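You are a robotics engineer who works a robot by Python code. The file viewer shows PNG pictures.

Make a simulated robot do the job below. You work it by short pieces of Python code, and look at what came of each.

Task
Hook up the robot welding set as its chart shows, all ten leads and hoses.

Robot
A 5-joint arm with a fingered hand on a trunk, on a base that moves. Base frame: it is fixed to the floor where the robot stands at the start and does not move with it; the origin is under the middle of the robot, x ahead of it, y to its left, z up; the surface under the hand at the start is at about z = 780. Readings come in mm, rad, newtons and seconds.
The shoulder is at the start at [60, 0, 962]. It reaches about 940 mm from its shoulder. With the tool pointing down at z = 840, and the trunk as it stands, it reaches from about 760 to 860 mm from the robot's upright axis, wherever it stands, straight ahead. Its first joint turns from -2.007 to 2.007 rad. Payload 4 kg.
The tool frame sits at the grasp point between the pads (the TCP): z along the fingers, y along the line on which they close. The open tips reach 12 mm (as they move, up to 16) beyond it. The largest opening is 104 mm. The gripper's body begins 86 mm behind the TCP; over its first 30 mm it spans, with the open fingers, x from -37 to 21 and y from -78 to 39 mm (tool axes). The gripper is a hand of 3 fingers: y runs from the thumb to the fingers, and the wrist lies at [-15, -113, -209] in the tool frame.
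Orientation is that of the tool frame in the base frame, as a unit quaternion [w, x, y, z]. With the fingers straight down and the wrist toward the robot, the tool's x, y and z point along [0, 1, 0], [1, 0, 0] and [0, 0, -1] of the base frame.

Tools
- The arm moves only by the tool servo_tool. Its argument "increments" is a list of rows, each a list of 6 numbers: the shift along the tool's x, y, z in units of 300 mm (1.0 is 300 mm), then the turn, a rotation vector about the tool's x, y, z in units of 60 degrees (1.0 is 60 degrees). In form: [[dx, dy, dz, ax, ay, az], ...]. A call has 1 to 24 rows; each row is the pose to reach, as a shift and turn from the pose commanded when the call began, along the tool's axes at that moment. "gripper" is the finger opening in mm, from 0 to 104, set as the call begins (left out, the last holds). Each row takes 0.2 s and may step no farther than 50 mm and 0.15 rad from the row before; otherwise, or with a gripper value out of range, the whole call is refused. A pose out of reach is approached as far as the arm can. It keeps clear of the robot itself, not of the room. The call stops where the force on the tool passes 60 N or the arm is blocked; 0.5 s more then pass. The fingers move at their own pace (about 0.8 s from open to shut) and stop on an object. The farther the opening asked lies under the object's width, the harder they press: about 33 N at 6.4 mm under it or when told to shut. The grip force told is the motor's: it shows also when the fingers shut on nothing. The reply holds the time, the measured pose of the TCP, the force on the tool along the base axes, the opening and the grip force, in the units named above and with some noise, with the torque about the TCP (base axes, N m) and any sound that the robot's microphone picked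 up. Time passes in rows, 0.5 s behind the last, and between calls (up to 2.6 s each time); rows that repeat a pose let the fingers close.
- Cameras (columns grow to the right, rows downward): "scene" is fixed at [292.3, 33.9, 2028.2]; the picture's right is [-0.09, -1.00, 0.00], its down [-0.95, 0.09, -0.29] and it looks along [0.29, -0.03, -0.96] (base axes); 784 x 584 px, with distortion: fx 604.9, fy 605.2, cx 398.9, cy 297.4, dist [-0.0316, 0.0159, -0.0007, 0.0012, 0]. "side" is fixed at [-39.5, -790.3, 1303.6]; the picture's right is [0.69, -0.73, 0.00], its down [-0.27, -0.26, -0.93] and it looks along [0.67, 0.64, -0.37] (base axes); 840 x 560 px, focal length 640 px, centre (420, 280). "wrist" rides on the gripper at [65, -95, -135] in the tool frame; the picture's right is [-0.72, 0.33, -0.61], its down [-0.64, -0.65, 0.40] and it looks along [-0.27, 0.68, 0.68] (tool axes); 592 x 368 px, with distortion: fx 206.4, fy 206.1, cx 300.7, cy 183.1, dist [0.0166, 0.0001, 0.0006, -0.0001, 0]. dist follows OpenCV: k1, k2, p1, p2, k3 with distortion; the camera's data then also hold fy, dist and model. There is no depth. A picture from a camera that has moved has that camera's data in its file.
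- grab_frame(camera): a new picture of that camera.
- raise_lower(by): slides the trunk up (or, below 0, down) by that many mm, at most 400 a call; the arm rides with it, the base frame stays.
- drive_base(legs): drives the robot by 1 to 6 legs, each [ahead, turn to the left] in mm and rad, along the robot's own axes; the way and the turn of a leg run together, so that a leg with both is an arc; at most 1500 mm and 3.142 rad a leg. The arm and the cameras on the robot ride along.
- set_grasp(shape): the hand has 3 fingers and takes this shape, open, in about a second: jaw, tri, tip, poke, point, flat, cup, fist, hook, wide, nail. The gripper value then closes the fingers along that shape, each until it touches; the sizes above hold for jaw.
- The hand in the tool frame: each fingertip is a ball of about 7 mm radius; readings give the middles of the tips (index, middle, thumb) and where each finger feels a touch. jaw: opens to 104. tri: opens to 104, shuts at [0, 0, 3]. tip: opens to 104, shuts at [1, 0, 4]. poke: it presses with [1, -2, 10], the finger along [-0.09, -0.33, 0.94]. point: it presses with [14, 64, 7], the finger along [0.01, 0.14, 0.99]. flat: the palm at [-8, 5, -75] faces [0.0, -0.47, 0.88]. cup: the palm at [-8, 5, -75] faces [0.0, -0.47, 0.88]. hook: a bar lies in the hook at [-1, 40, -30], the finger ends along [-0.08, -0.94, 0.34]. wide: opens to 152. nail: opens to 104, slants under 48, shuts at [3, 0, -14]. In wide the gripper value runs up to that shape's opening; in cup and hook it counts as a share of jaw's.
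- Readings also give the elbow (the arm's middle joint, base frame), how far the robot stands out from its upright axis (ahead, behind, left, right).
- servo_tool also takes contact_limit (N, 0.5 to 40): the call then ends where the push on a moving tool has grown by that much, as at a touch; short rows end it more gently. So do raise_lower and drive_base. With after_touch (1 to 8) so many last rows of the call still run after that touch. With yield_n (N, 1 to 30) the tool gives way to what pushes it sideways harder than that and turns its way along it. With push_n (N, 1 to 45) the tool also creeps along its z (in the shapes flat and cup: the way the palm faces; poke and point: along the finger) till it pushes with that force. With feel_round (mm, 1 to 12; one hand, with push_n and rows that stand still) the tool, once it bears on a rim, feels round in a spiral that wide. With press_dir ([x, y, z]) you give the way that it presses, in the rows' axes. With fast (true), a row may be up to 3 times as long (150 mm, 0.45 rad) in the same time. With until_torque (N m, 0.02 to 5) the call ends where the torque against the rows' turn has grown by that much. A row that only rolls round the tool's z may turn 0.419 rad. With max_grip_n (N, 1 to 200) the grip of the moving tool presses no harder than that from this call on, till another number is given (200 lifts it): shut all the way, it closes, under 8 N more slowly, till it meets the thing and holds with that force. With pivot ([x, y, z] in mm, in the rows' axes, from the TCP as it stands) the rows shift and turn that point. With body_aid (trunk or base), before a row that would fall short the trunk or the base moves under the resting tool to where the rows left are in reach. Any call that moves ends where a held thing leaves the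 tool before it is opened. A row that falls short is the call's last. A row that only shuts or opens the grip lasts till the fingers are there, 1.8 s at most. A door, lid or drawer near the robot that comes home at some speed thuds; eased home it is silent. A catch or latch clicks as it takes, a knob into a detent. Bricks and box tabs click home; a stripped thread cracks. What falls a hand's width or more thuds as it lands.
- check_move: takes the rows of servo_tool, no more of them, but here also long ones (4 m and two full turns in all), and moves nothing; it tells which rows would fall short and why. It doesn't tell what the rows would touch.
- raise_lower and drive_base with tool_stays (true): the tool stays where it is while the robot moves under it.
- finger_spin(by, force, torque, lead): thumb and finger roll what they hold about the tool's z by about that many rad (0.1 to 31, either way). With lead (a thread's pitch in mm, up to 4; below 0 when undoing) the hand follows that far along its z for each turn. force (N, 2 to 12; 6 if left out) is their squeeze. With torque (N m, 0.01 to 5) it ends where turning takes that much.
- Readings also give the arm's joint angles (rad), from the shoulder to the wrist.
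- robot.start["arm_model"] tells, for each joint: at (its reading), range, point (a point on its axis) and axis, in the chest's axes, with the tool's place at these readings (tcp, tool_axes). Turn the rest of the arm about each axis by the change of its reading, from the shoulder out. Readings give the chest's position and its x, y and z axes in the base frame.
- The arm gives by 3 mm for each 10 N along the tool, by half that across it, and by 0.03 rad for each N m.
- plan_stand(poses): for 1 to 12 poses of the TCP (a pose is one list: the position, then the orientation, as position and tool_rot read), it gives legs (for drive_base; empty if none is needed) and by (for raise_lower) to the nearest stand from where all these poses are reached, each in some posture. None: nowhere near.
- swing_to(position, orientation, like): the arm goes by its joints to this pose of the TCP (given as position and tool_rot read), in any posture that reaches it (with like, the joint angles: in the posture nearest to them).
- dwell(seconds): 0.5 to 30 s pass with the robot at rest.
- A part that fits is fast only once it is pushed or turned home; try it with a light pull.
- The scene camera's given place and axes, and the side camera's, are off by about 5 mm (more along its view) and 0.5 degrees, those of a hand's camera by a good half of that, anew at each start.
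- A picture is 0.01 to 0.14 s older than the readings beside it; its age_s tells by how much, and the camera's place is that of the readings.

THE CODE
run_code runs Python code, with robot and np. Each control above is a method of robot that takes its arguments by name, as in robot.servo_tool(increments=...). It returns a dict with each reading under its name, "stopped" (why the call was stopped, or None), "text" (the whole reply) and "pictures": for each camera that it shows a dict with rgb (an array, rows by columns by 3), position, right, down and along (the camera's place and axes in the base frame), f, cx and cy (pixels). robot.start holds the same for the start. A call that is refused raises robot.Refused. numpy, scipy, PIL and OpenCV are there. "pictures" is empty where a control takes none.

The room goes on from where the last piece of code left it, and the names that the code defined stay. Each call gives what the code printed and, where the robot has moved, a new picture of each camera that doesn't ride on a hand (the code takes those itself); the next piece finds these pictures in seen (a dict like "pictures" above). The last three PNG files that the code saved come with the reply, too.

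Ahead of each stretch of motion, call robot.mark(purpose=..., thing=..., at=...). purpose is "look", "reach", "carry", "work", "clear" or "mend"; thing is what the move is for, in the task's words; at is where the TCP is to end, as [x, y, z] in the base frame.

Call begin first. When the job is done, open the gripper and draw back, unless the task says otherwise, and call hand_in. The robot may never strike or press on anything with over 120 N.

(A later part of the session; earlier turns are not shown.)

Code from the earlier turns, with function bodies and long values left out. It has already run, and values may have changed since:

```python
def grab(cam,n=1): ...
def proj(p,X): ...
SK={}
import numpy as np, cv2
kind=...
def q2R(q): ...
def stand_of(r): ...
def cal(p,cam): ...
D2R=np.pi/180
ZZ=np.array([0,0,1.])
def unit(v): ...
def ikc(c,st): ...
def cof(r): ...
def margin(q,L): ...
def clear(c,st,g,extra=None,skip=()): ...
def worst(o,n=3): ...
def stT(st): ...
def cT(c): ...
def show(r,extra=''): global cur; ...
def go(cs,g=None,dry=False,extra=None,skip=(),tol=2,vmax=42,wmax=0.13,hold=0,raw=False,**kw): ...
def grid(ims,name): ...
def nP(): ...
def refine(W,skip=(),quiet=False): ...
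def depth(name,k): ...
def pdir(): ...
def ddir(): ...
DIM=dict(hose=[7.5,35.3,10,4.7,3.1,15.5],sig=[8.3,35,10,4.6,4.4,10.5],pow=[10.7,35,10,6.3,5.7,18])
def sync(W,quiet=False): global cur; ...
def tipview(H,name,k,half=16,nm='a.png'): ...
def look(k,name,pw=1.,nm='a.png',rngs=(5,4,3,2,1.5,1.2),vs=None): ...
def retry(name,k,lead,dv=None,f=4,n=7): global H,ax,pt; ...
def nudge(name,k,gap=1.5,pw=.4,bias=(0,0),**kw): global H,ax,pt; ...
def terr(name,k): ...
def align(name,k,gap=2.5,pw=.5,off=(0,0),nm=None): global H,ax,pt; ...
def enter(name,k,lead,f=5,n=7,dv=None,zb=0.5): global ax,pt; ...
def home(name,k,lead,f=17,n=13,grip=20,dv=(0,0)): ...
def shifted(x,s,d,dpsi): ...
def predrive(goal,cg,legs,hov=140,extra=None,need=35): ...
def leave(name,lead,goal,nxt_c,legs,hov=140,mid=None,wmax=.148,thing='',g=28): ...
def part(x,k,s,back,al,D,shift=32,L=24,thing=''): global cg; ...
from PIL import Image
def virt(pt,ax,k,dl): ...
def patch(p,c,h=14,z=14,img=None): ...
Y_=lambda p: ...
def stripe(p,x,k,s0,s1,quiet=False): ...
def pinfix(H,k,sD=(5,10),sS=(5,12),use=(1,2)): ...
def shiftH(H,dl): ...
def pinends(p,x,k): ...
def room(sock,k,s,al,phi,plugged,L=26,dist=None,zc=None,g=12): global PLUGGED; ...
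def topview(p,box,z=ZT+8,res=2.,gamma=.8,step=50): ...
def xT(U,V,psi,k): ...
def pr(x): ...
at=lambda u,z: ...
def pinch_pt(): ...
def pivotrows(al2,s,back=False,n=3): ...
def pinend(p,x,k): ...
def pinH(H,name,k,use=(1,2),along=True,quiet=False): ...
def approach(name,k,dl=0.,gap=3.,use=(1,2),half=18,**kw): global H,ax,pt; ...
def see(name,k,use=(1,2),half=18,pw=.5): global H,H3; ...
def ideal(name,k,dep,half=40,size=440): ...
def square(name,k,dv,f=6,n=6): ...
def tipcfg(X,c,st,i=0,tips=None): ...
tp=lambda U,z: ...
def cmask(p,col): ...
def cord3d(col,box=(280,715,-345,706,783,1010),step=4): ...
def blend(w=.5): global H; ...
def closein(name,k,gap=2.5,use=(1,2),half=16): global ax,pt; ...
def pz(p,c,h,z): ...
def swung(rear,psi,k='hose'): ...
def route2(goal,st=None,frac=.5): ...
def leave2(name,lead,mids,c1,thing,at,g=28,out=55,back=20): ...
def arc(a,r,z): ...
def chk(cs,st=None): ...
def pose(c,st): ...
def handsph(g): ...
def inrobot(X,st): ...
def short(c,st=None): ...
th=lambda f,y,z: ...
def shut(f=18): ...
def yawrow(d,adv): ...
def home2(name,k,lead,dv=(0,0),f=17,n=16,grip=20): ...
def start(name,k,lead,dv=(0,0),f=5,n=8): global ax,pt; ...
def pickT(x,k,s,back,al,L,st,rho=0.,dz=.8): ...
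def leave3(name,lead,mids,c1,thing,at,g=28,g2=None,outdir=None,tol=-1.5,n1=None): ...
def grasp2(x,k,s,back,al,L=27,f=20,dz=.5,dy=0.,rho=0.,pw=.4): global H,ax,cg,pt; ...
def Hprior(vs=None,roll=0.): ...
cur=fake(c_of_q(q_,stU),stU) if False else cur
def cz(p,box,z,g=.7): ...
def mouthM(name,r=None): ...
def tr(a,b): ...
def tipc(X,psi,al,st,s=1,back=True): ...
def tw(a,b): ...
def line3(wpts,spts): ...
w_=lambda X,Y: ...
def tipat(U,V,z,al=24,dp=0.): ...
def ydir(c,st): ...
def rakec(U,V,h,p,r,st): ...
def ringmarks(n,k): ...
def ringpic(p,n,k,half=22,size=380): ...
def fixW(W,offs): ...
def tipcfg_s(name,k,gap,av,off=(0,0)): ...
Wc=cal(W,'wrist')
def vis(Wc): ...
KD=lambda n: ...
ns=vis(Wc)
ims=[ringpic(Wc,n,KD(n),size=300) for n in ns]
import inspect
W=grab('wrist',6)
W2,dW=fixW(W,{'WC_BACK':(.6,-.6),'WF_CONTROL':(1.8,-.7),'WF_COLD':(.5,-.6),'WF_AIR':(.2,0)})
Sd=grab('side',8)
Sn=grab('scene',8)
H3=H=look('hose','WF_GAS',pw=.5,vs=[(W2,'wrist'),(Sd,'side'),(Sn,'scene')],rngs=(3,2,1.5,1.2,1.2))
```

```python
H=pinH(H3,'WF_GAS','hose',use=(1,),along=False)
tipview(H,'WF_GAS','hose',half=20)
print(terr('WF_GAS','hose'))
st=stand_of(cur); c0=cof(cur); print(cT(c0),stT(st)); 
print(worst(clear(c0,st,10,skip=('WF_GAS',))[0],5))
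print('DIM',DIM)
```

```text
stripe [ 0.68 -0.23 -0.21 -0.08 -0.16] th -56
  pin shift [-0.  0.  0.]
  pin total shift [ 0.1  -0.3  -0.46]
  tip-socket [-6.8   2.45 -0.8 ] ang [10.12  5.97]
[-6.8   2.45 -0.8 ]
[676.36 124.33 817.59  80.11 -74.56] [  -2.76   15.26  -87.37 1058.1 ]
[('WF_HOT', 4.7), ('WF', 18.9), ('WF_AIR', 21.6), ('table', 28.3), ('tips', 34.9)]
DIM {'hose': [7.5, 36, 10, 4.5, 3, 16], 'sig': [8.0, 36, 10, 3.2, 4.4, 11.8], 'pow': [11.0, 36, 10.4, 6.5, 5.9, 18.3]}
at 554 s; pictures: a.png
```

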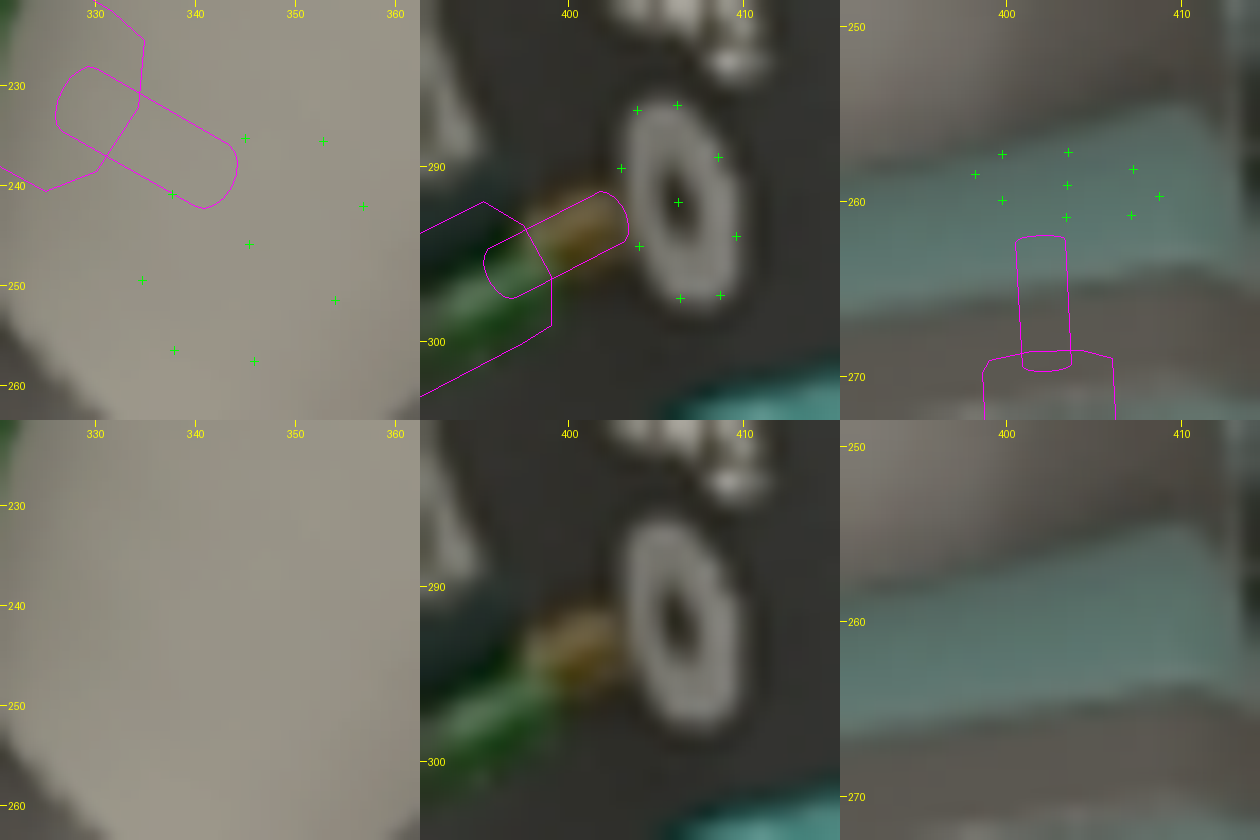

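```python
H=blend(.6); pt,ax=H[0],H[1]
e=terr('WF_GAS','hose'); print(e, depth('WF_GAS','hose'))
nVv=np.cross(ZZ,nP())
d=nP()*(-2.3-e[0])-nVv*e[1]-ZZ*e[2]
robot.mark(purpose='carry',thing='green hose plug to Wire Feeder GAS',at=(np.array(cur['position'])+d).tolist())
P0=np.array(cur['position'])
show(robot.servo_tool(increments=[yawrow(d*.55,0),yawrow(d,0)]))
W=grab('wrist',6); 
Wc=cal(W,'wrist')
grid([[ringpic(Wc,n,kind[n]) for n in ['WC_BACK','WF_CONTROL','WF_COLD','WF_AIR']]],'b.png')
W2=dict(W); W2['position']=np.array(W['position'])+dW
sync(W,False)
Sd=grab('side',8); Sn=grab('scene',8)
H3=H=look('hose','WF_GAS',pw=.5,vs=[(W2,'wrist'),(Sd,'side'),(Sn,'scene')],rngs=(3,2,1.5,1.2,1.2),nm='c.png')
H=pinH(H3,'WF_GAS','hose',use=(1,),along=False)
tipview(H,'WF_GAS','hose',half=20)
```

```text
[-6.84  2.57 -0.62] [-7.33  2.68  0.02]
t 554.5 stop None c [680.91 121.74 818.7   79.92 -75.04] st [  -2.86   15.24  -87.37 1058.1 ] F [-1.74 -0.48  0.3 ] g 7.1 8.5 
    touch : [[1.5, 6.1, -13.5], None, [2.2, -9.3, -13.2]]
    joints allow a turn about the tool's z of : [0.0, 0.0]
  sync [1.35 0.48 0.48]
  fit face [705.59 132.24 837.08] az 9.7 el 9.0 roll -38 n [43, 22, 0] med 0.29 sd [0.27 0.43 0.68] [0.66 1.15] 
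  in hand [-25.88   0.05 -17.49] [-0.988, 0.133, -0.077] offset y,out [-1.84 -1.75] L 28.0
  tip-socket [-1.02  0.27  3.61] ang [9.96 8.96]
  stripe [ 0.01 -0.04  0.07  0.13 -0.18] th -54
  pin shift [-0.  0.  0.]
  pin total shift [ 0.26 -0.64 -0.93]
  tip-socket [-0.76 -0.37  2.68] ang [9.96 8.96]
at 554 s; pictures: scene, side, b.png, c.png, a.png
```

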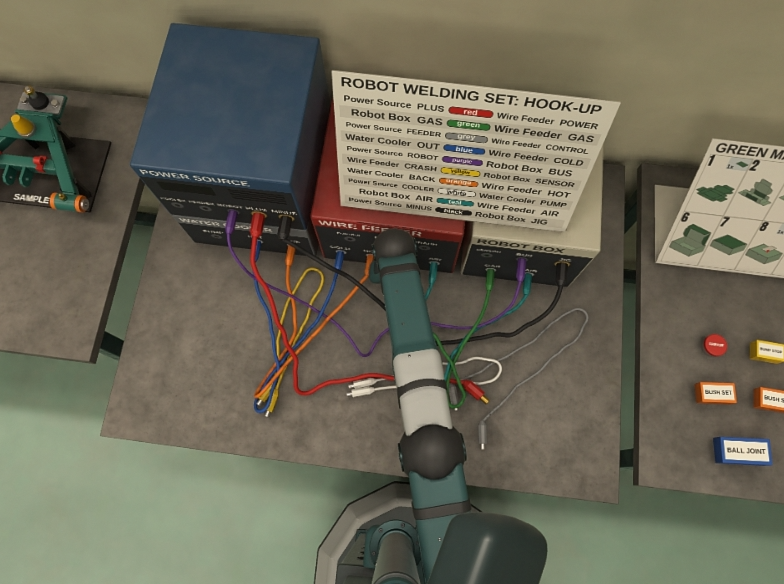

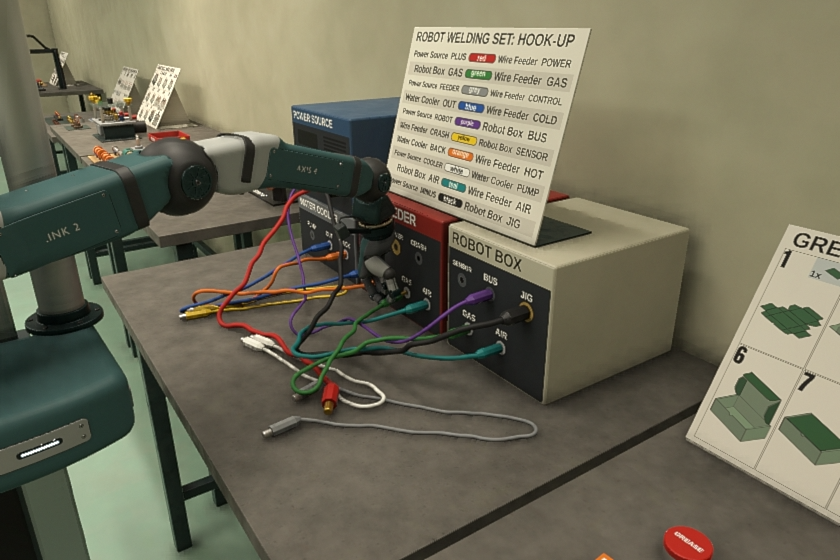

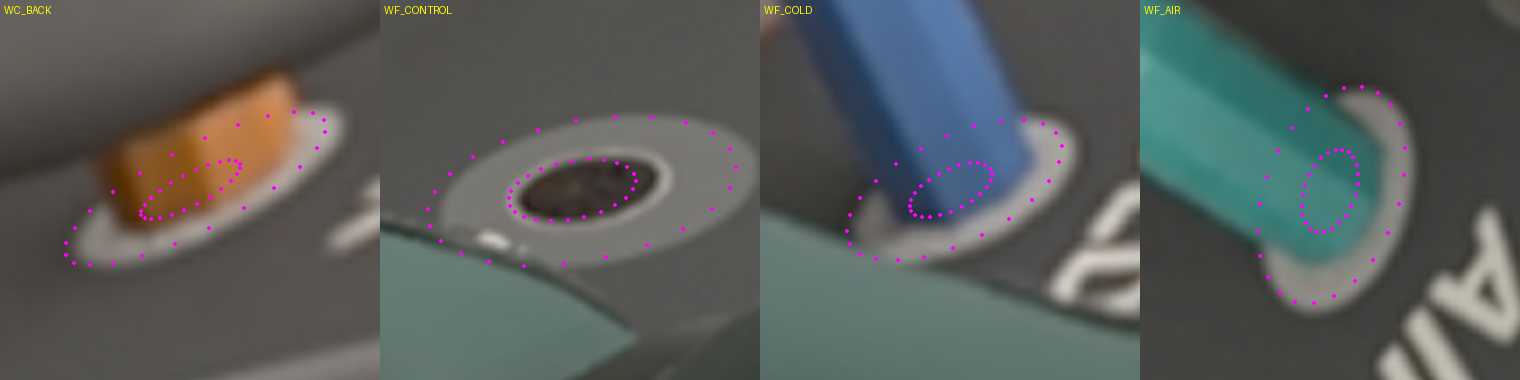

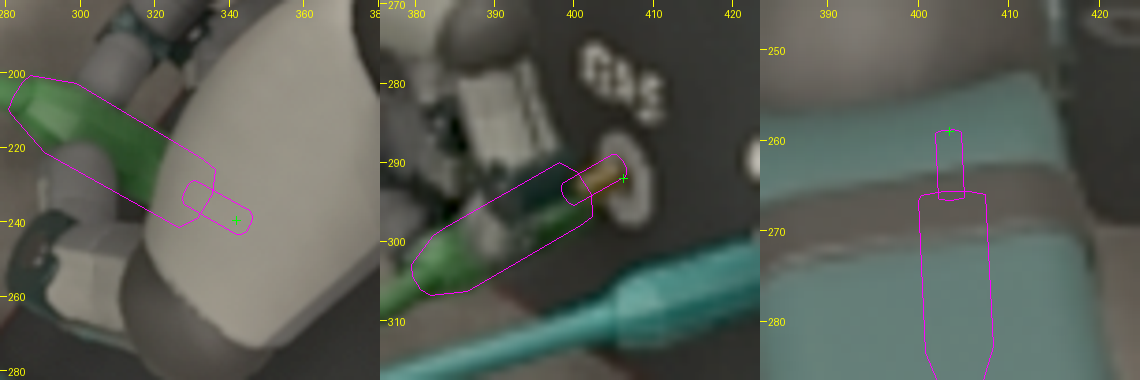

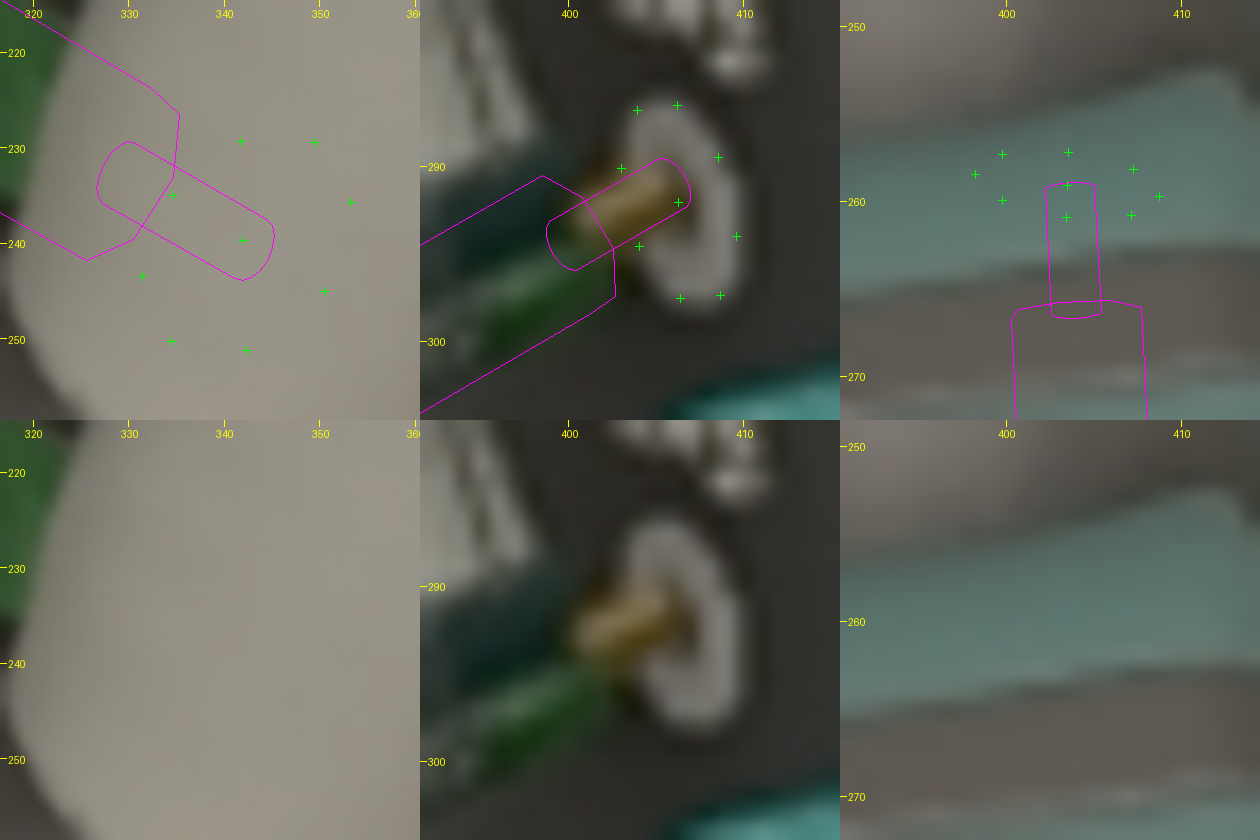

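```python
def ringoffs(W,offs,half=22,size=380):
    Wc=cal(W,'wrist'); o={}
    for n,v in offs.items():
        h=half*Wc['f']/((SK[n]-np.array(Wc['position']))@np.array(Wc['along'])); z=size/(2*h); o[n]=(v[0]/z,v[1]/z)
    return o
o=ringoffs(W,{'WC_BACK':(14,-2),'WF_CONTROL':(17,-2),'WF_COLD':(12,-1),'WF_AIR':(8,4)}); print(o)
W2,dW=fixW(W,o)
Wc=cal(W2,'wrist')
grid([[ringpic(Wc,n,kind[n]) for n in ['WC_BACK','WF_CONTROL','WF_COLD','WF_AIR']]],'b.png')
sync(W2)
H3=H=look('hose','WF_GAS',pw=.5,vs=[(W2,'wrist'),(Sd,'side'),(Sn,'scene')],rngs=(3,2,1.5,1.2,1.2),nm='c.png')
H=pinH(H3,'WF_GAS','hose',use=(1,),along=False)
tipview(H,'WF_GAS','hose',half=14)
print(mouthM('WF_GAS'))
```

```text
{'WC_BACK': (np.float64(1.5068624231068786), np.float64(-0.21526606044383978)), 'WF_CONTROL': (np.float64(3.100313982157175), np.float64(-0.3647428214302559)), 'WF_COLD': (np.float64(1.3871193588977966), np.float64(-0.11559327990814972)), 'WF_AIR': (np.float64(1.1285389701772872), np.float64(0.5642694850886436))}
shift [-0.32 -0.45 -1.1 ] [ 0.2 -0.7 -0.4  0.6  0.2 -0.2  0.1  0.  -0.2 -0.2 -0.6]
  sync [-0.32 -0.45 -1.1 ]
  fit face [704.65 132.09 837.26] az 9.8 el 9.4 roll -39 n [42, 23, 0] med 0.32 sd [0.26 0.45 0.59] [0.69 0.99] 
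  in hand [-25.78  -0.29 -18.05] [-0.988, 0.13, -0.084] offset y,out [-2.11 -2.12] L 27.9
  tip-socket [-1.98  0.14  3.91] ang [10.06  9.35]
  stripe [ 0.08 -0.11 -0.06  0.07  0.01] th -54
  pin shift [-0.  0.  0.]
  pin total shift [ 0.35 -0.85 -1.23]
  tip-socket [-1.62 -0.72  2.67] ang [10.06  9.35]
(array([-1.74, -0.48,  0.3 ]), array([-0.04,  0.05,  0.04]))
at 554 s; pictures: b.png, c.png, a.png
```

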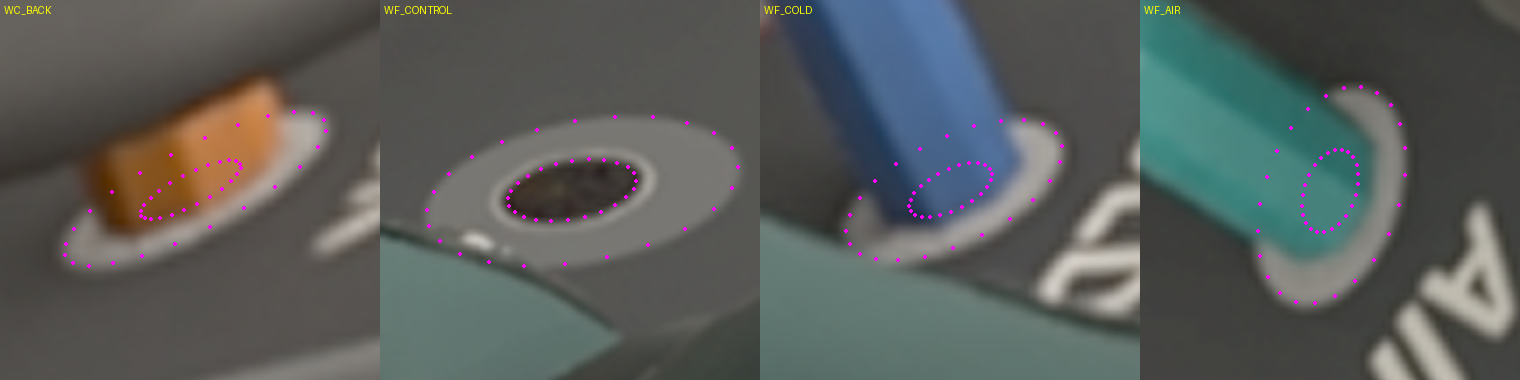

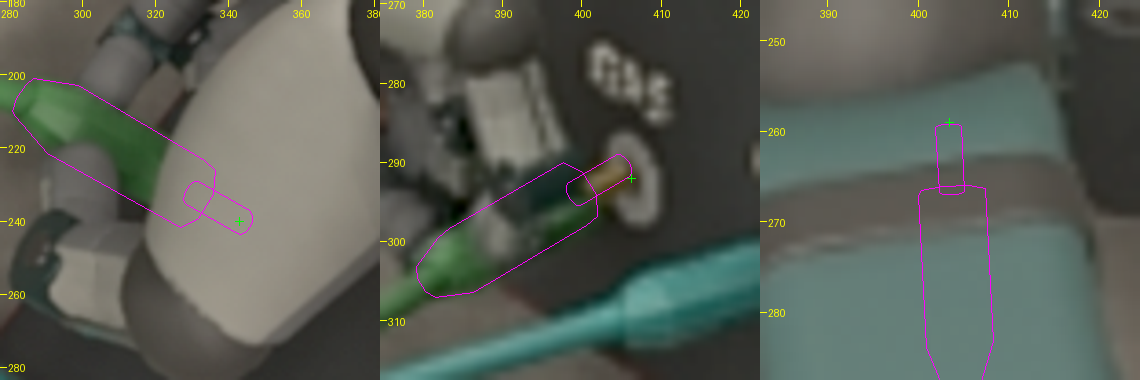

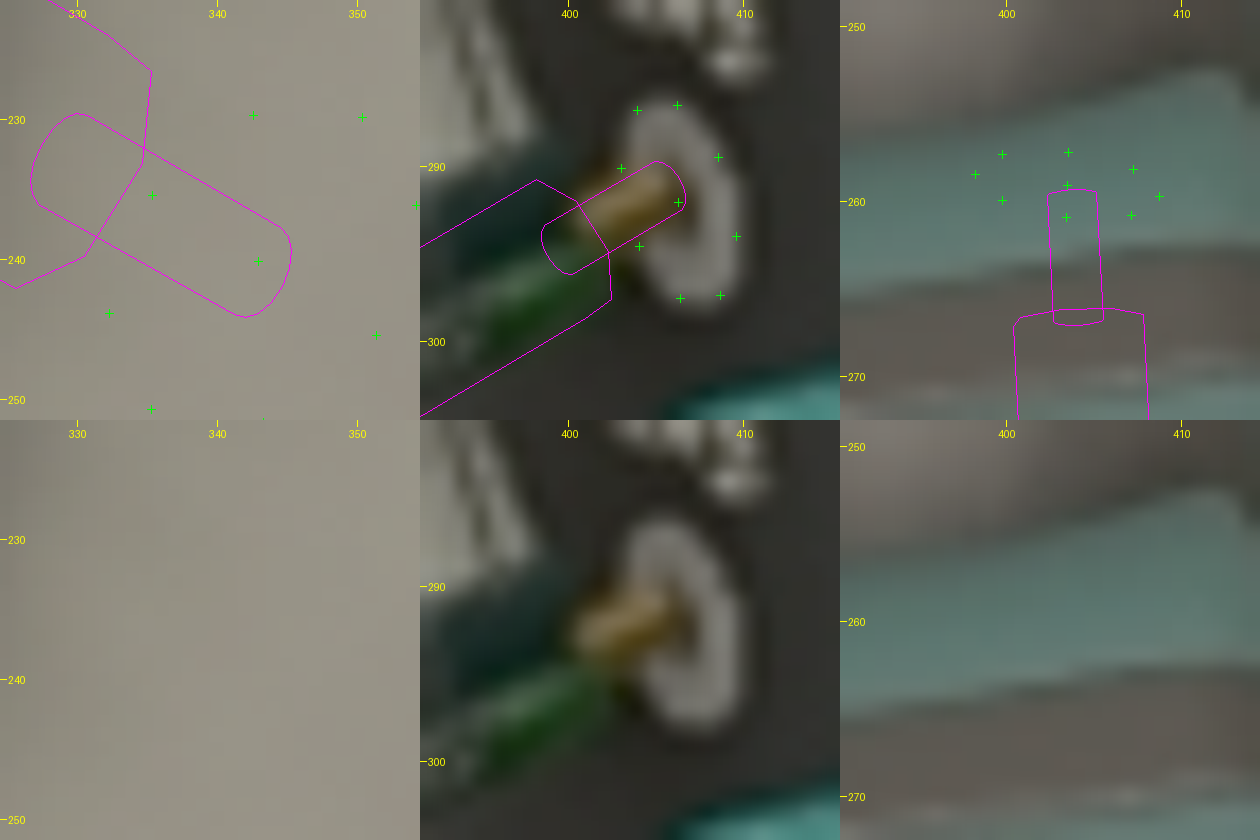

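```python
H=blend(.7); pt,ax=H[0],H[1]; print(terr('WF_GAS','hose'),depth('WF_GAS','hose'),ax)
st=stand_of(cur); c0=cof(cur)
def info(c,g=10,skip=('WF_GAS',),st=None):
    st=stand_of(cur) if st is None else st
    q,R,re=ikc(c,st)[:3]; return cT(c).round(1),'re %.0f m %.2f'%(re,margin(q,re)),worst(clear(c,st,g,skip=skip)[0],3)
print(info(c0))
for al in (-5,-2,1,4,7,10):
  for yt in (.13,.05):
    av=unit(np.array([-np.cos(al*D2R),yt,np.sin(al*D2R)]))
    try:
        c=tipcfg_s('WF_GAS','hose',-2,av); R=ikc(c,st)[1]; a=R@ax
        print(al,yt,info(c),'tilt %.1f'%np.degrees(np.arccos(a@nP())))
    except AssertionError as e: print(al,'no')
R=ikc(c0,st)[1]
for s_ in (5,10,15):
    c=c0+np.r_[-R[:,2]*s_+nP()*(R[:,2]@nP())*s_-ZZ*3+nP()*2,0,0]; print(s_,info(c))
```

```text
[-1.73 -0.46  3.04] [-1.73 -0.46  3.04] [-0.99  0.13 -0.08]
(array([681.9, 121.8, 818.1,  80. , -74.8]), 're 684 m 0.08', [('WF_HOT', 7.2), ('WF', 13.5), ('WF_AIR', 19.5)])
-5 0.13 (array([681.2, 129. , 822. ,  89.5, -64.5]), 're 729 m -0.37', [('WF', -16.6), ('WF_HOT', 0.4), ('chart', 12.2)]) tilt 0.2
-5 0.05 (array([681. , 126.1, 824.2,  92.4, -68.2]), 're 738 m -0.46', [('WF', -22.8), ('WF_HOT', 3.4), ('chart', 5.9)]) tilt 4.6
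-2 0.13 (array([682. , 127.8, 820.2,  87. , -66.3]), 're 719 m -0.27', [('WF', -9.8), ('WF_HOT', 0.9), ('chart', 19.9)]) tilt 2.8
-2 0.05 (array([681.8, 124.9, 822.3,  89.9, -70. ]), 're 728 m -0.36', [('WF', -15.2), ('WF_HOT', 4.0), ('chart', 13.6)]) tilt 5.4
1 0.13 (array([682.9, 126.7, 818.3,  84.5, -68.1]), 're 708 m -0.16', [('WF', -3.1), ('WF_HOT', 1.6), ('WF_AIR', 25.2)]) tilt 5.8
1 0.05 (array([682.8, 123.8, 820.4,  87.4, -71.9]), 're 717 m -0.25', [('WF', -8.4), ('WF_HOT', 4.8), ('chart', 21.2)]) tilt 7.4
4 0.13 (array([684. , 125.7, 816.5,  82. , -69.8]), 're 698 m -0.06', [('WF_HOT', 2.4), ('WF', 3.4), ('WF_AIR', 23.0)]) tilt 8.8
4 0.05 (array([683.8, 122.7, 818.6,  84.9, -73.7]), 're 707 m -0.15', [('WF', -1.7), ('WF_HOT', 5.7), ('WF_AIR', 21.6)]) tilt 9.9
7 0.13 (array([685.1, 124.7, 814.7,  79.5, -71.5]), 're 688 m 0.04', [('WF_HOT', 3.3), ('WF', 7.0), ('WF_AIR', 20.8)]) tilt 11.7
7 0.05 (array([685. , 121.6, 816.8,  82.4, -75.5]), 're 696 m -0.04', [('WF', 5.0), ('WF_HOT', 6.8), ('WF_AIR', 19.4)]) tilt 12.7
10 0.13 (array([686.4, 123.8, 813. ,  77. , -73.2]), 're 678 m 0.14', [('WF_HOT', 4.4), ('WF', 10.5), ('WF_AIR', 18.9)]) tilt 14.7
10 0.05 (array([686.2, 120.6, 815. ,  79.9, -77.2]), 're 686 m 0.06', [('WF_HOT', 8.0), ('WF', 11.5), ('WF_AIR', 17.2)]) tilt 15.5
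5 (array([683.9, 124.6, 819.1,  80. , -74.8]), 're 686 m 0.06', [('WF_HOT', 5.0), ('WF', 11.7), ('WF_AIR', 22.4)])
10 (array([684. , 127.4, 823.2,  80. , -74.8]), 're 687 m 0.05', [('WF_HOT', 4.5), ('WF', 11.9), ('WF_AIR', 26.7)])
15 (array([684. , 130.2, 827.3,  80. , -74.8]), 're 688 m 0.04', [('WF_HOT', 2.6), ('WF', 12.2), ('WF_AIR', 31.2)])
at 554 s; pictures: none, as the robot has not moved
```

```python
nVv=np.cross(ZZ,nP())
robot.mark(purpose='work',thing='green hose plug into Wire Feeder GAS',at=(np.array(cur['position'])+nP()*17).tolist())
d=nVv*.3-ZZ*3.0
show(robot.servo_tool(increments=[yawrow(-nP()*1.8+d*.2,0),yawrow(-nP()*1.5+d,0),yawrow(-nP()*.2+d,0),yawrow(nP()*1.2+d,0)]))
def peek(name='WF_GAS',k='hose',half=14,rings=('WC_BACK','WF_CONTROL','WF_COLD','WF_AIR')):
    global H,H3,W,W2,Sd,Sn
    W=grab('wrist',6); W2=refine(W); sync(W2,True); Sd=grab('side',8); Sn=grab('scene',8)
    if rings: Wc=cal(W2,'wrist'); grid([[ringpic(Wc,n,kind[n]) for n in rings]],'b.png')
    H3=H=look(k,name,pw=.5,vs=[(W2,'wrist'),(Sd,'side'),(Sn,'scene')],rngs=(3,2,1.5,1.2,1.2),nm='c.png')
    H=pinH(H3,name,k,use=(1,),along=False); tipview(H,name,k,half=half)
peek()
```

```text
t 555.9 stop None c [683.13 121.39 817.1   80.07 -75.05] st [  -3.05   15.2   -87.37 1058.1 ] F [-2.65 -1.49  0.2 ] g 7.8 18.1 
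    touch : [[2.0, 7.0, -13.4], None, [0.8, -8.9, -13.5]]
    joints allow a turn about the tool's z of : [0.0, 0.0]
  no rings
  fit face [706.56 134.32 833.41] az 11.6 el 8.3 roll -37 n [42, 19, 0] med 0.39 sd [0.24 0.44 0.69] [0.69 1.11] 
  in hand [-25.88   1.61 -17.16] [-0.983, 0.162, -0.086] offset y,out [-0.77 -0.58] L 28.1
  tip-socket [-0.13  2.85 -0.24] ang [11.79  8.26]
  stripe [ 0.39  0.12 -0.1  -0.16 -0.26] th -54
  pin shift [-0.  0.  0.]
  pin total shift [ 0.16 -0.39 -0.56]
  tip-socket [ 0.04  2.46 -0.81] ang [11.79  8.26]
at 556 s; pictures: scene, side, b.png, c.png, a.png
```

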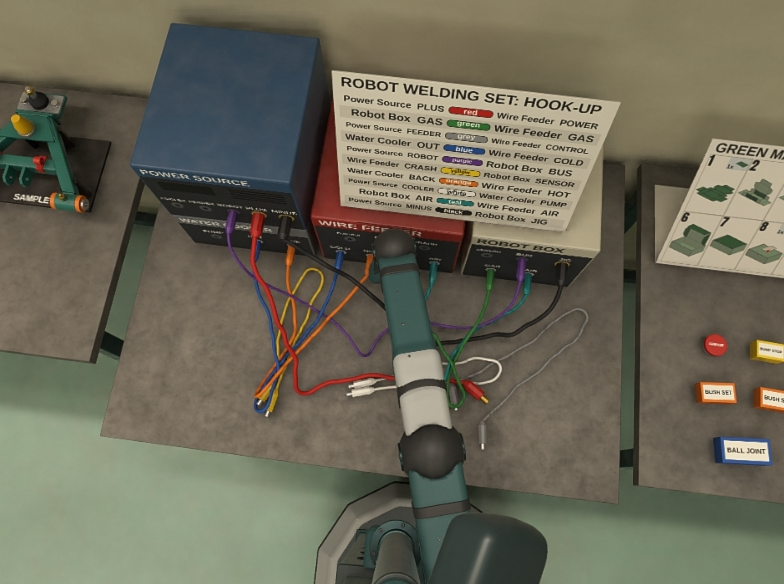

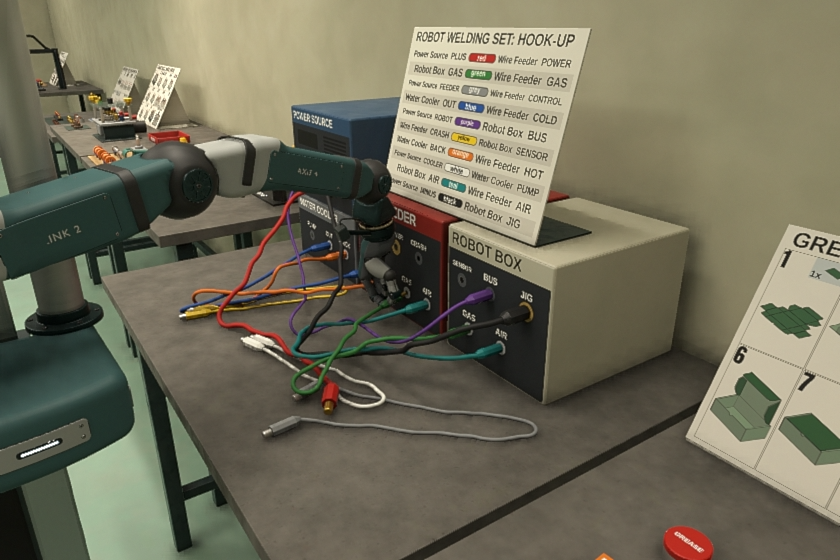

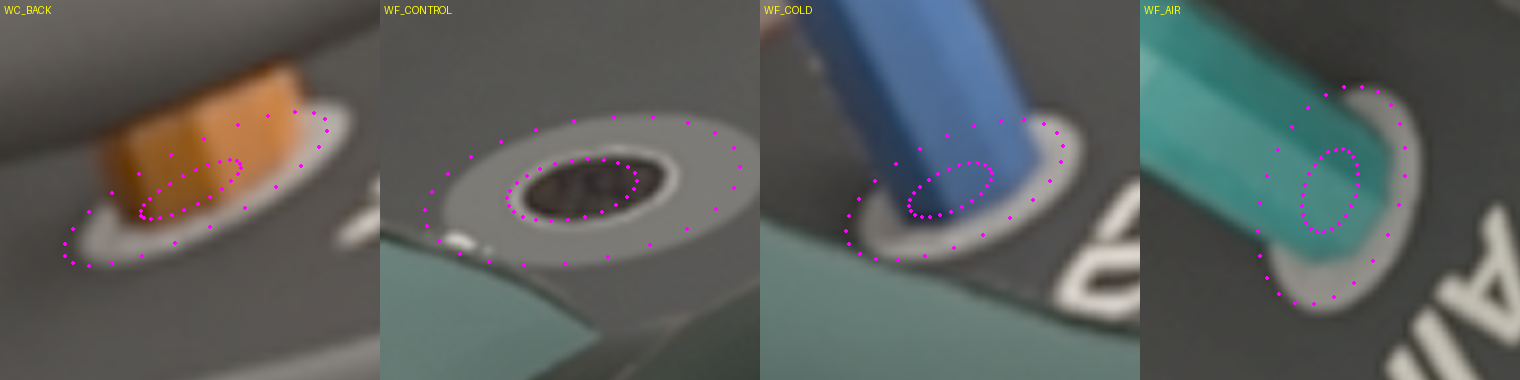

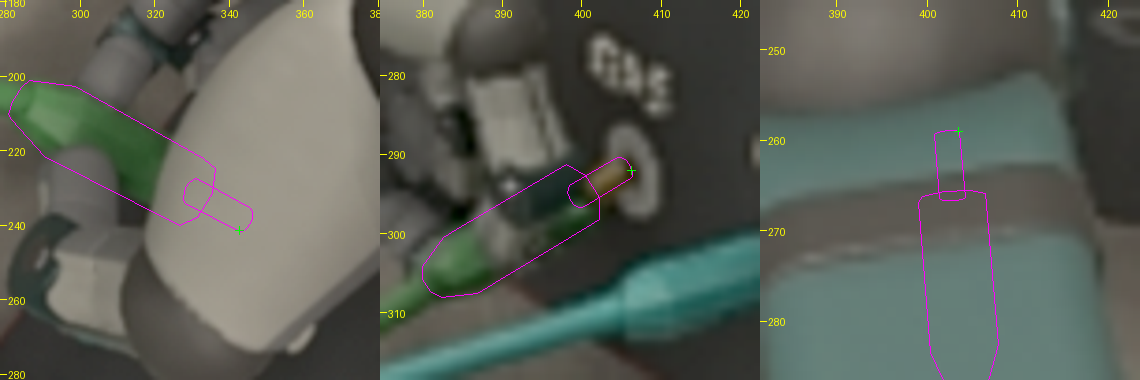

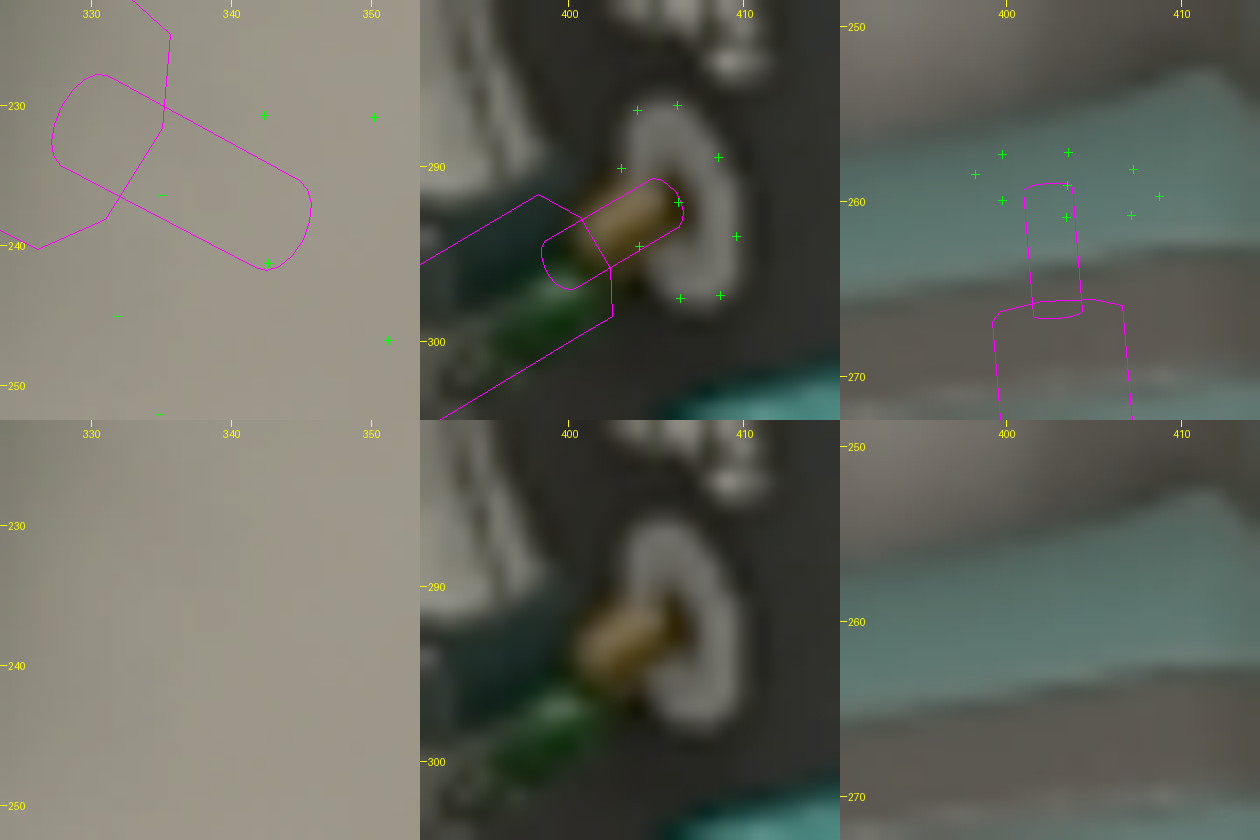

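```python
def refit(offs,name='WF_GAS',k='hose',half=14):
    global H,H3,W2,dW
    W2,dW=fixW(W,ringoffs(W,offs)); sync(W2,True)
    H3=H=look(k,name,pw=.5,vs=[(W2,'wrist'),(Sd,'side'),(Sn,'scene')],rngs=(3,2,1.5,1.2,1.2),nm='c.png')
    H=pinH(H3,name,k,use=(1,),along=False); tipview(H,name,k,half=half)
refit({'WC_BACK':(19,-5),'WF_CONTROL':(22,-3),'WF_COLD':(15,-4),'WF_AIR':(14,2)})
print(mouthM('WF_GAS'))
```

```text
shift [-0.58 -0.98 -1.27] [ 0.2 -0.3 -0.4  0.   0.9  0.2 -0.4 -0.  -0.4 -0.4 -0.6]
  fit face [705.28 133.01 834.48] az 11.2 el 9.2 roll -37 n [42, 22, 0] med 0.40 sd [0.27 0.44 0.73] [0.69 1.26] 
  in hand [-25.58  -0.03 -18.97] [-0.984, 0.148, -0.095] offset y,out [-1.99 -2.13] L 27.7
  tip-socket [-1.42  1.43  1.08] ang [11.43  9.18]
  stripe [ 0.39  0.12 -0.11 -0.16 -0.24] th -53
  pin shift [-0.  0.  0.]
  pin total shift [ 0.3  -0.68 -0.97]
  tip-socket [-1.12  0.75  0.11] ang [11.43  9.18]
(array([-2.65, -1.49,  0.2 ]), array([-0.04,  0.05,  0.1 ]))
at 556 s; pictures: c.png, a.png
```

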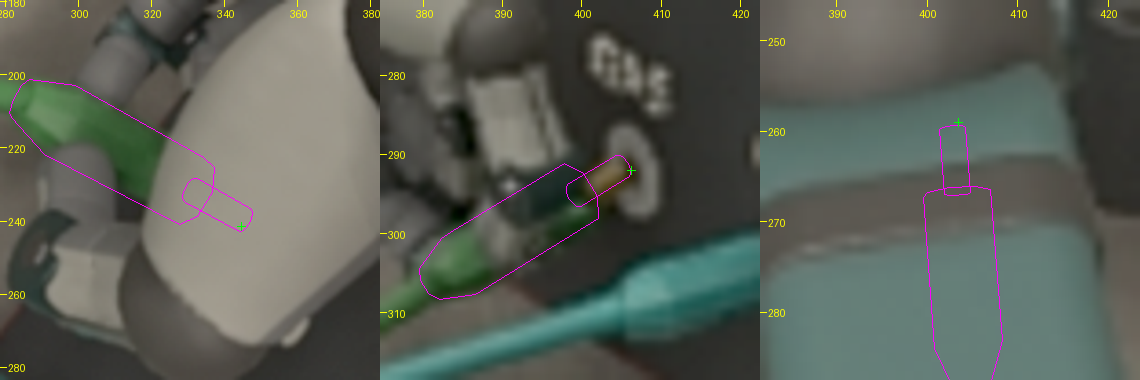

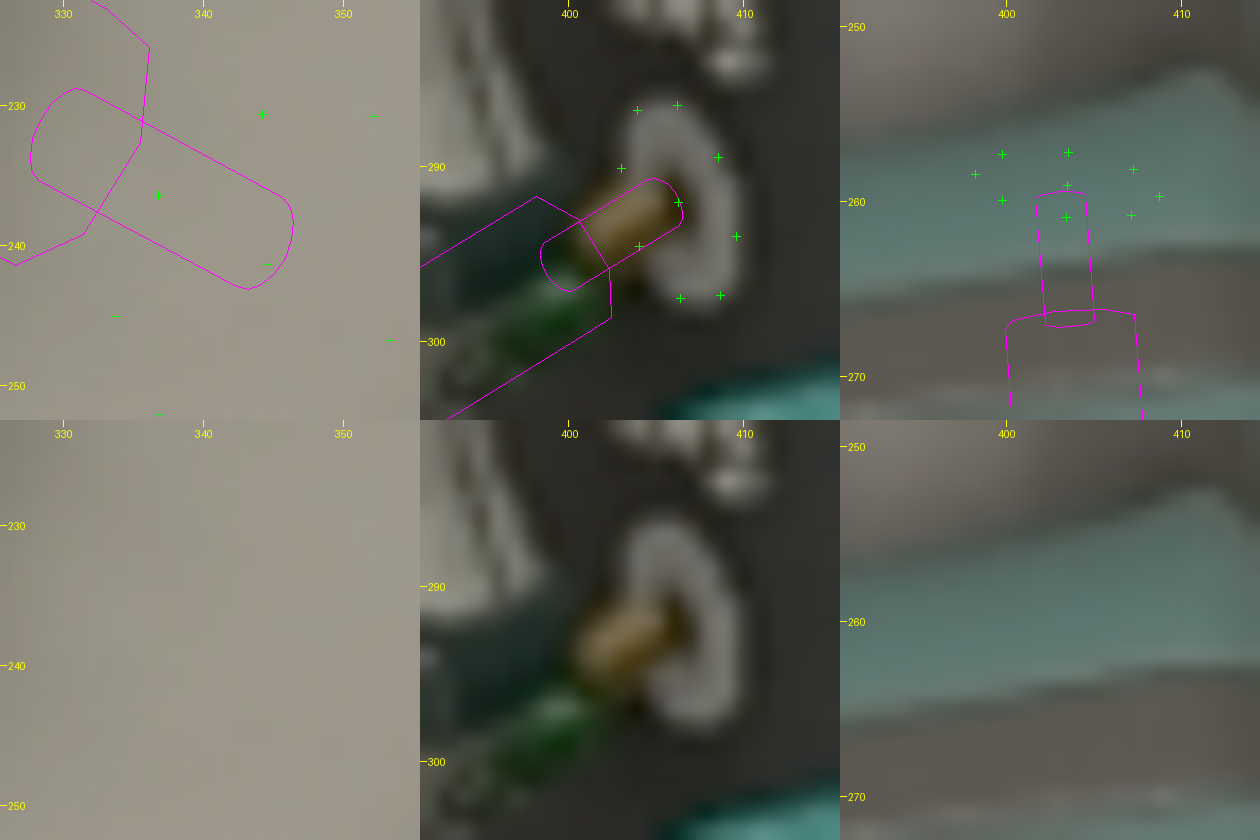

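```python
H=blend(.7); pt,ax=H[0],H[1]
d=nVv*5.5+ZZ*7.5
rows=[yawrow(d*t,1.0*t) for t in (.08,.22,.4,.58,.76,.9,1,1)]
show(robot.servo_tool(increments=rows,push_n=4,press_dir=pdir()))
print(mouthM('WF_GAS'),depth('WF_GAS','hose'))
# prior for the in-hand pose: pivoted so that the tip stays in the mouth
R=q2R(cur['tool_rot']); P=np.array(cur['position']); pin0=pt-ax*27.7
a=unit(R.T@(SK['WF_GAS']-P)-pin0); print('if the tip stayed',a); ax=a; pt=pin0+a*27.7
peek()
```

```text
t 557.8 stop None c [684.17 127.04 823.6   80.03 -74.67] st [  -2.86   15.24  -87.37 1058.1 ] F [-1.82 -1.52 -1.1 ] g 7.3 19.9 
    touch : [[3.4, 5.5, -12.6], None, [2.7, -7.9, -14.7]]
    joints allow a turn about the tool's z of : [0.0, 0.0]
(array([-1.82, -1.52, -1.1 ]), array([ 0.  , -0.04,  0.11])) [0.09 6.03 9.25]
if the tip stayed [-0.97  0.16  0.16]
  no rings
  fit face [705.74 138.88 839.73] az 11.6 el 6.1 roll -34 n [41, 19, 0] med 0.30 sd [0.23 0.4  0.65] [0.64 1.07] 
  in hand [-25.34   1.81 -17.32] [-0.981, 0.185, -0.055] offset y,out [-2.46 -1.62] L 28.4
  tip-socket [-0.9   7.44  5.48] ang [11.85  6.1 ]
  stripe [ 1.19  0.22 -0.32 -0.56 -0.54] th -55
  pin shift [-0.  0.  0.]
  pin total shift [ 0.09 -0.24 -0.37]
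  tip-socket [-0.8   7.2   5.11] ang [11.85  6.1 ]
at 558 s; pictures: scene, side, b.png, c.png, a.png
```

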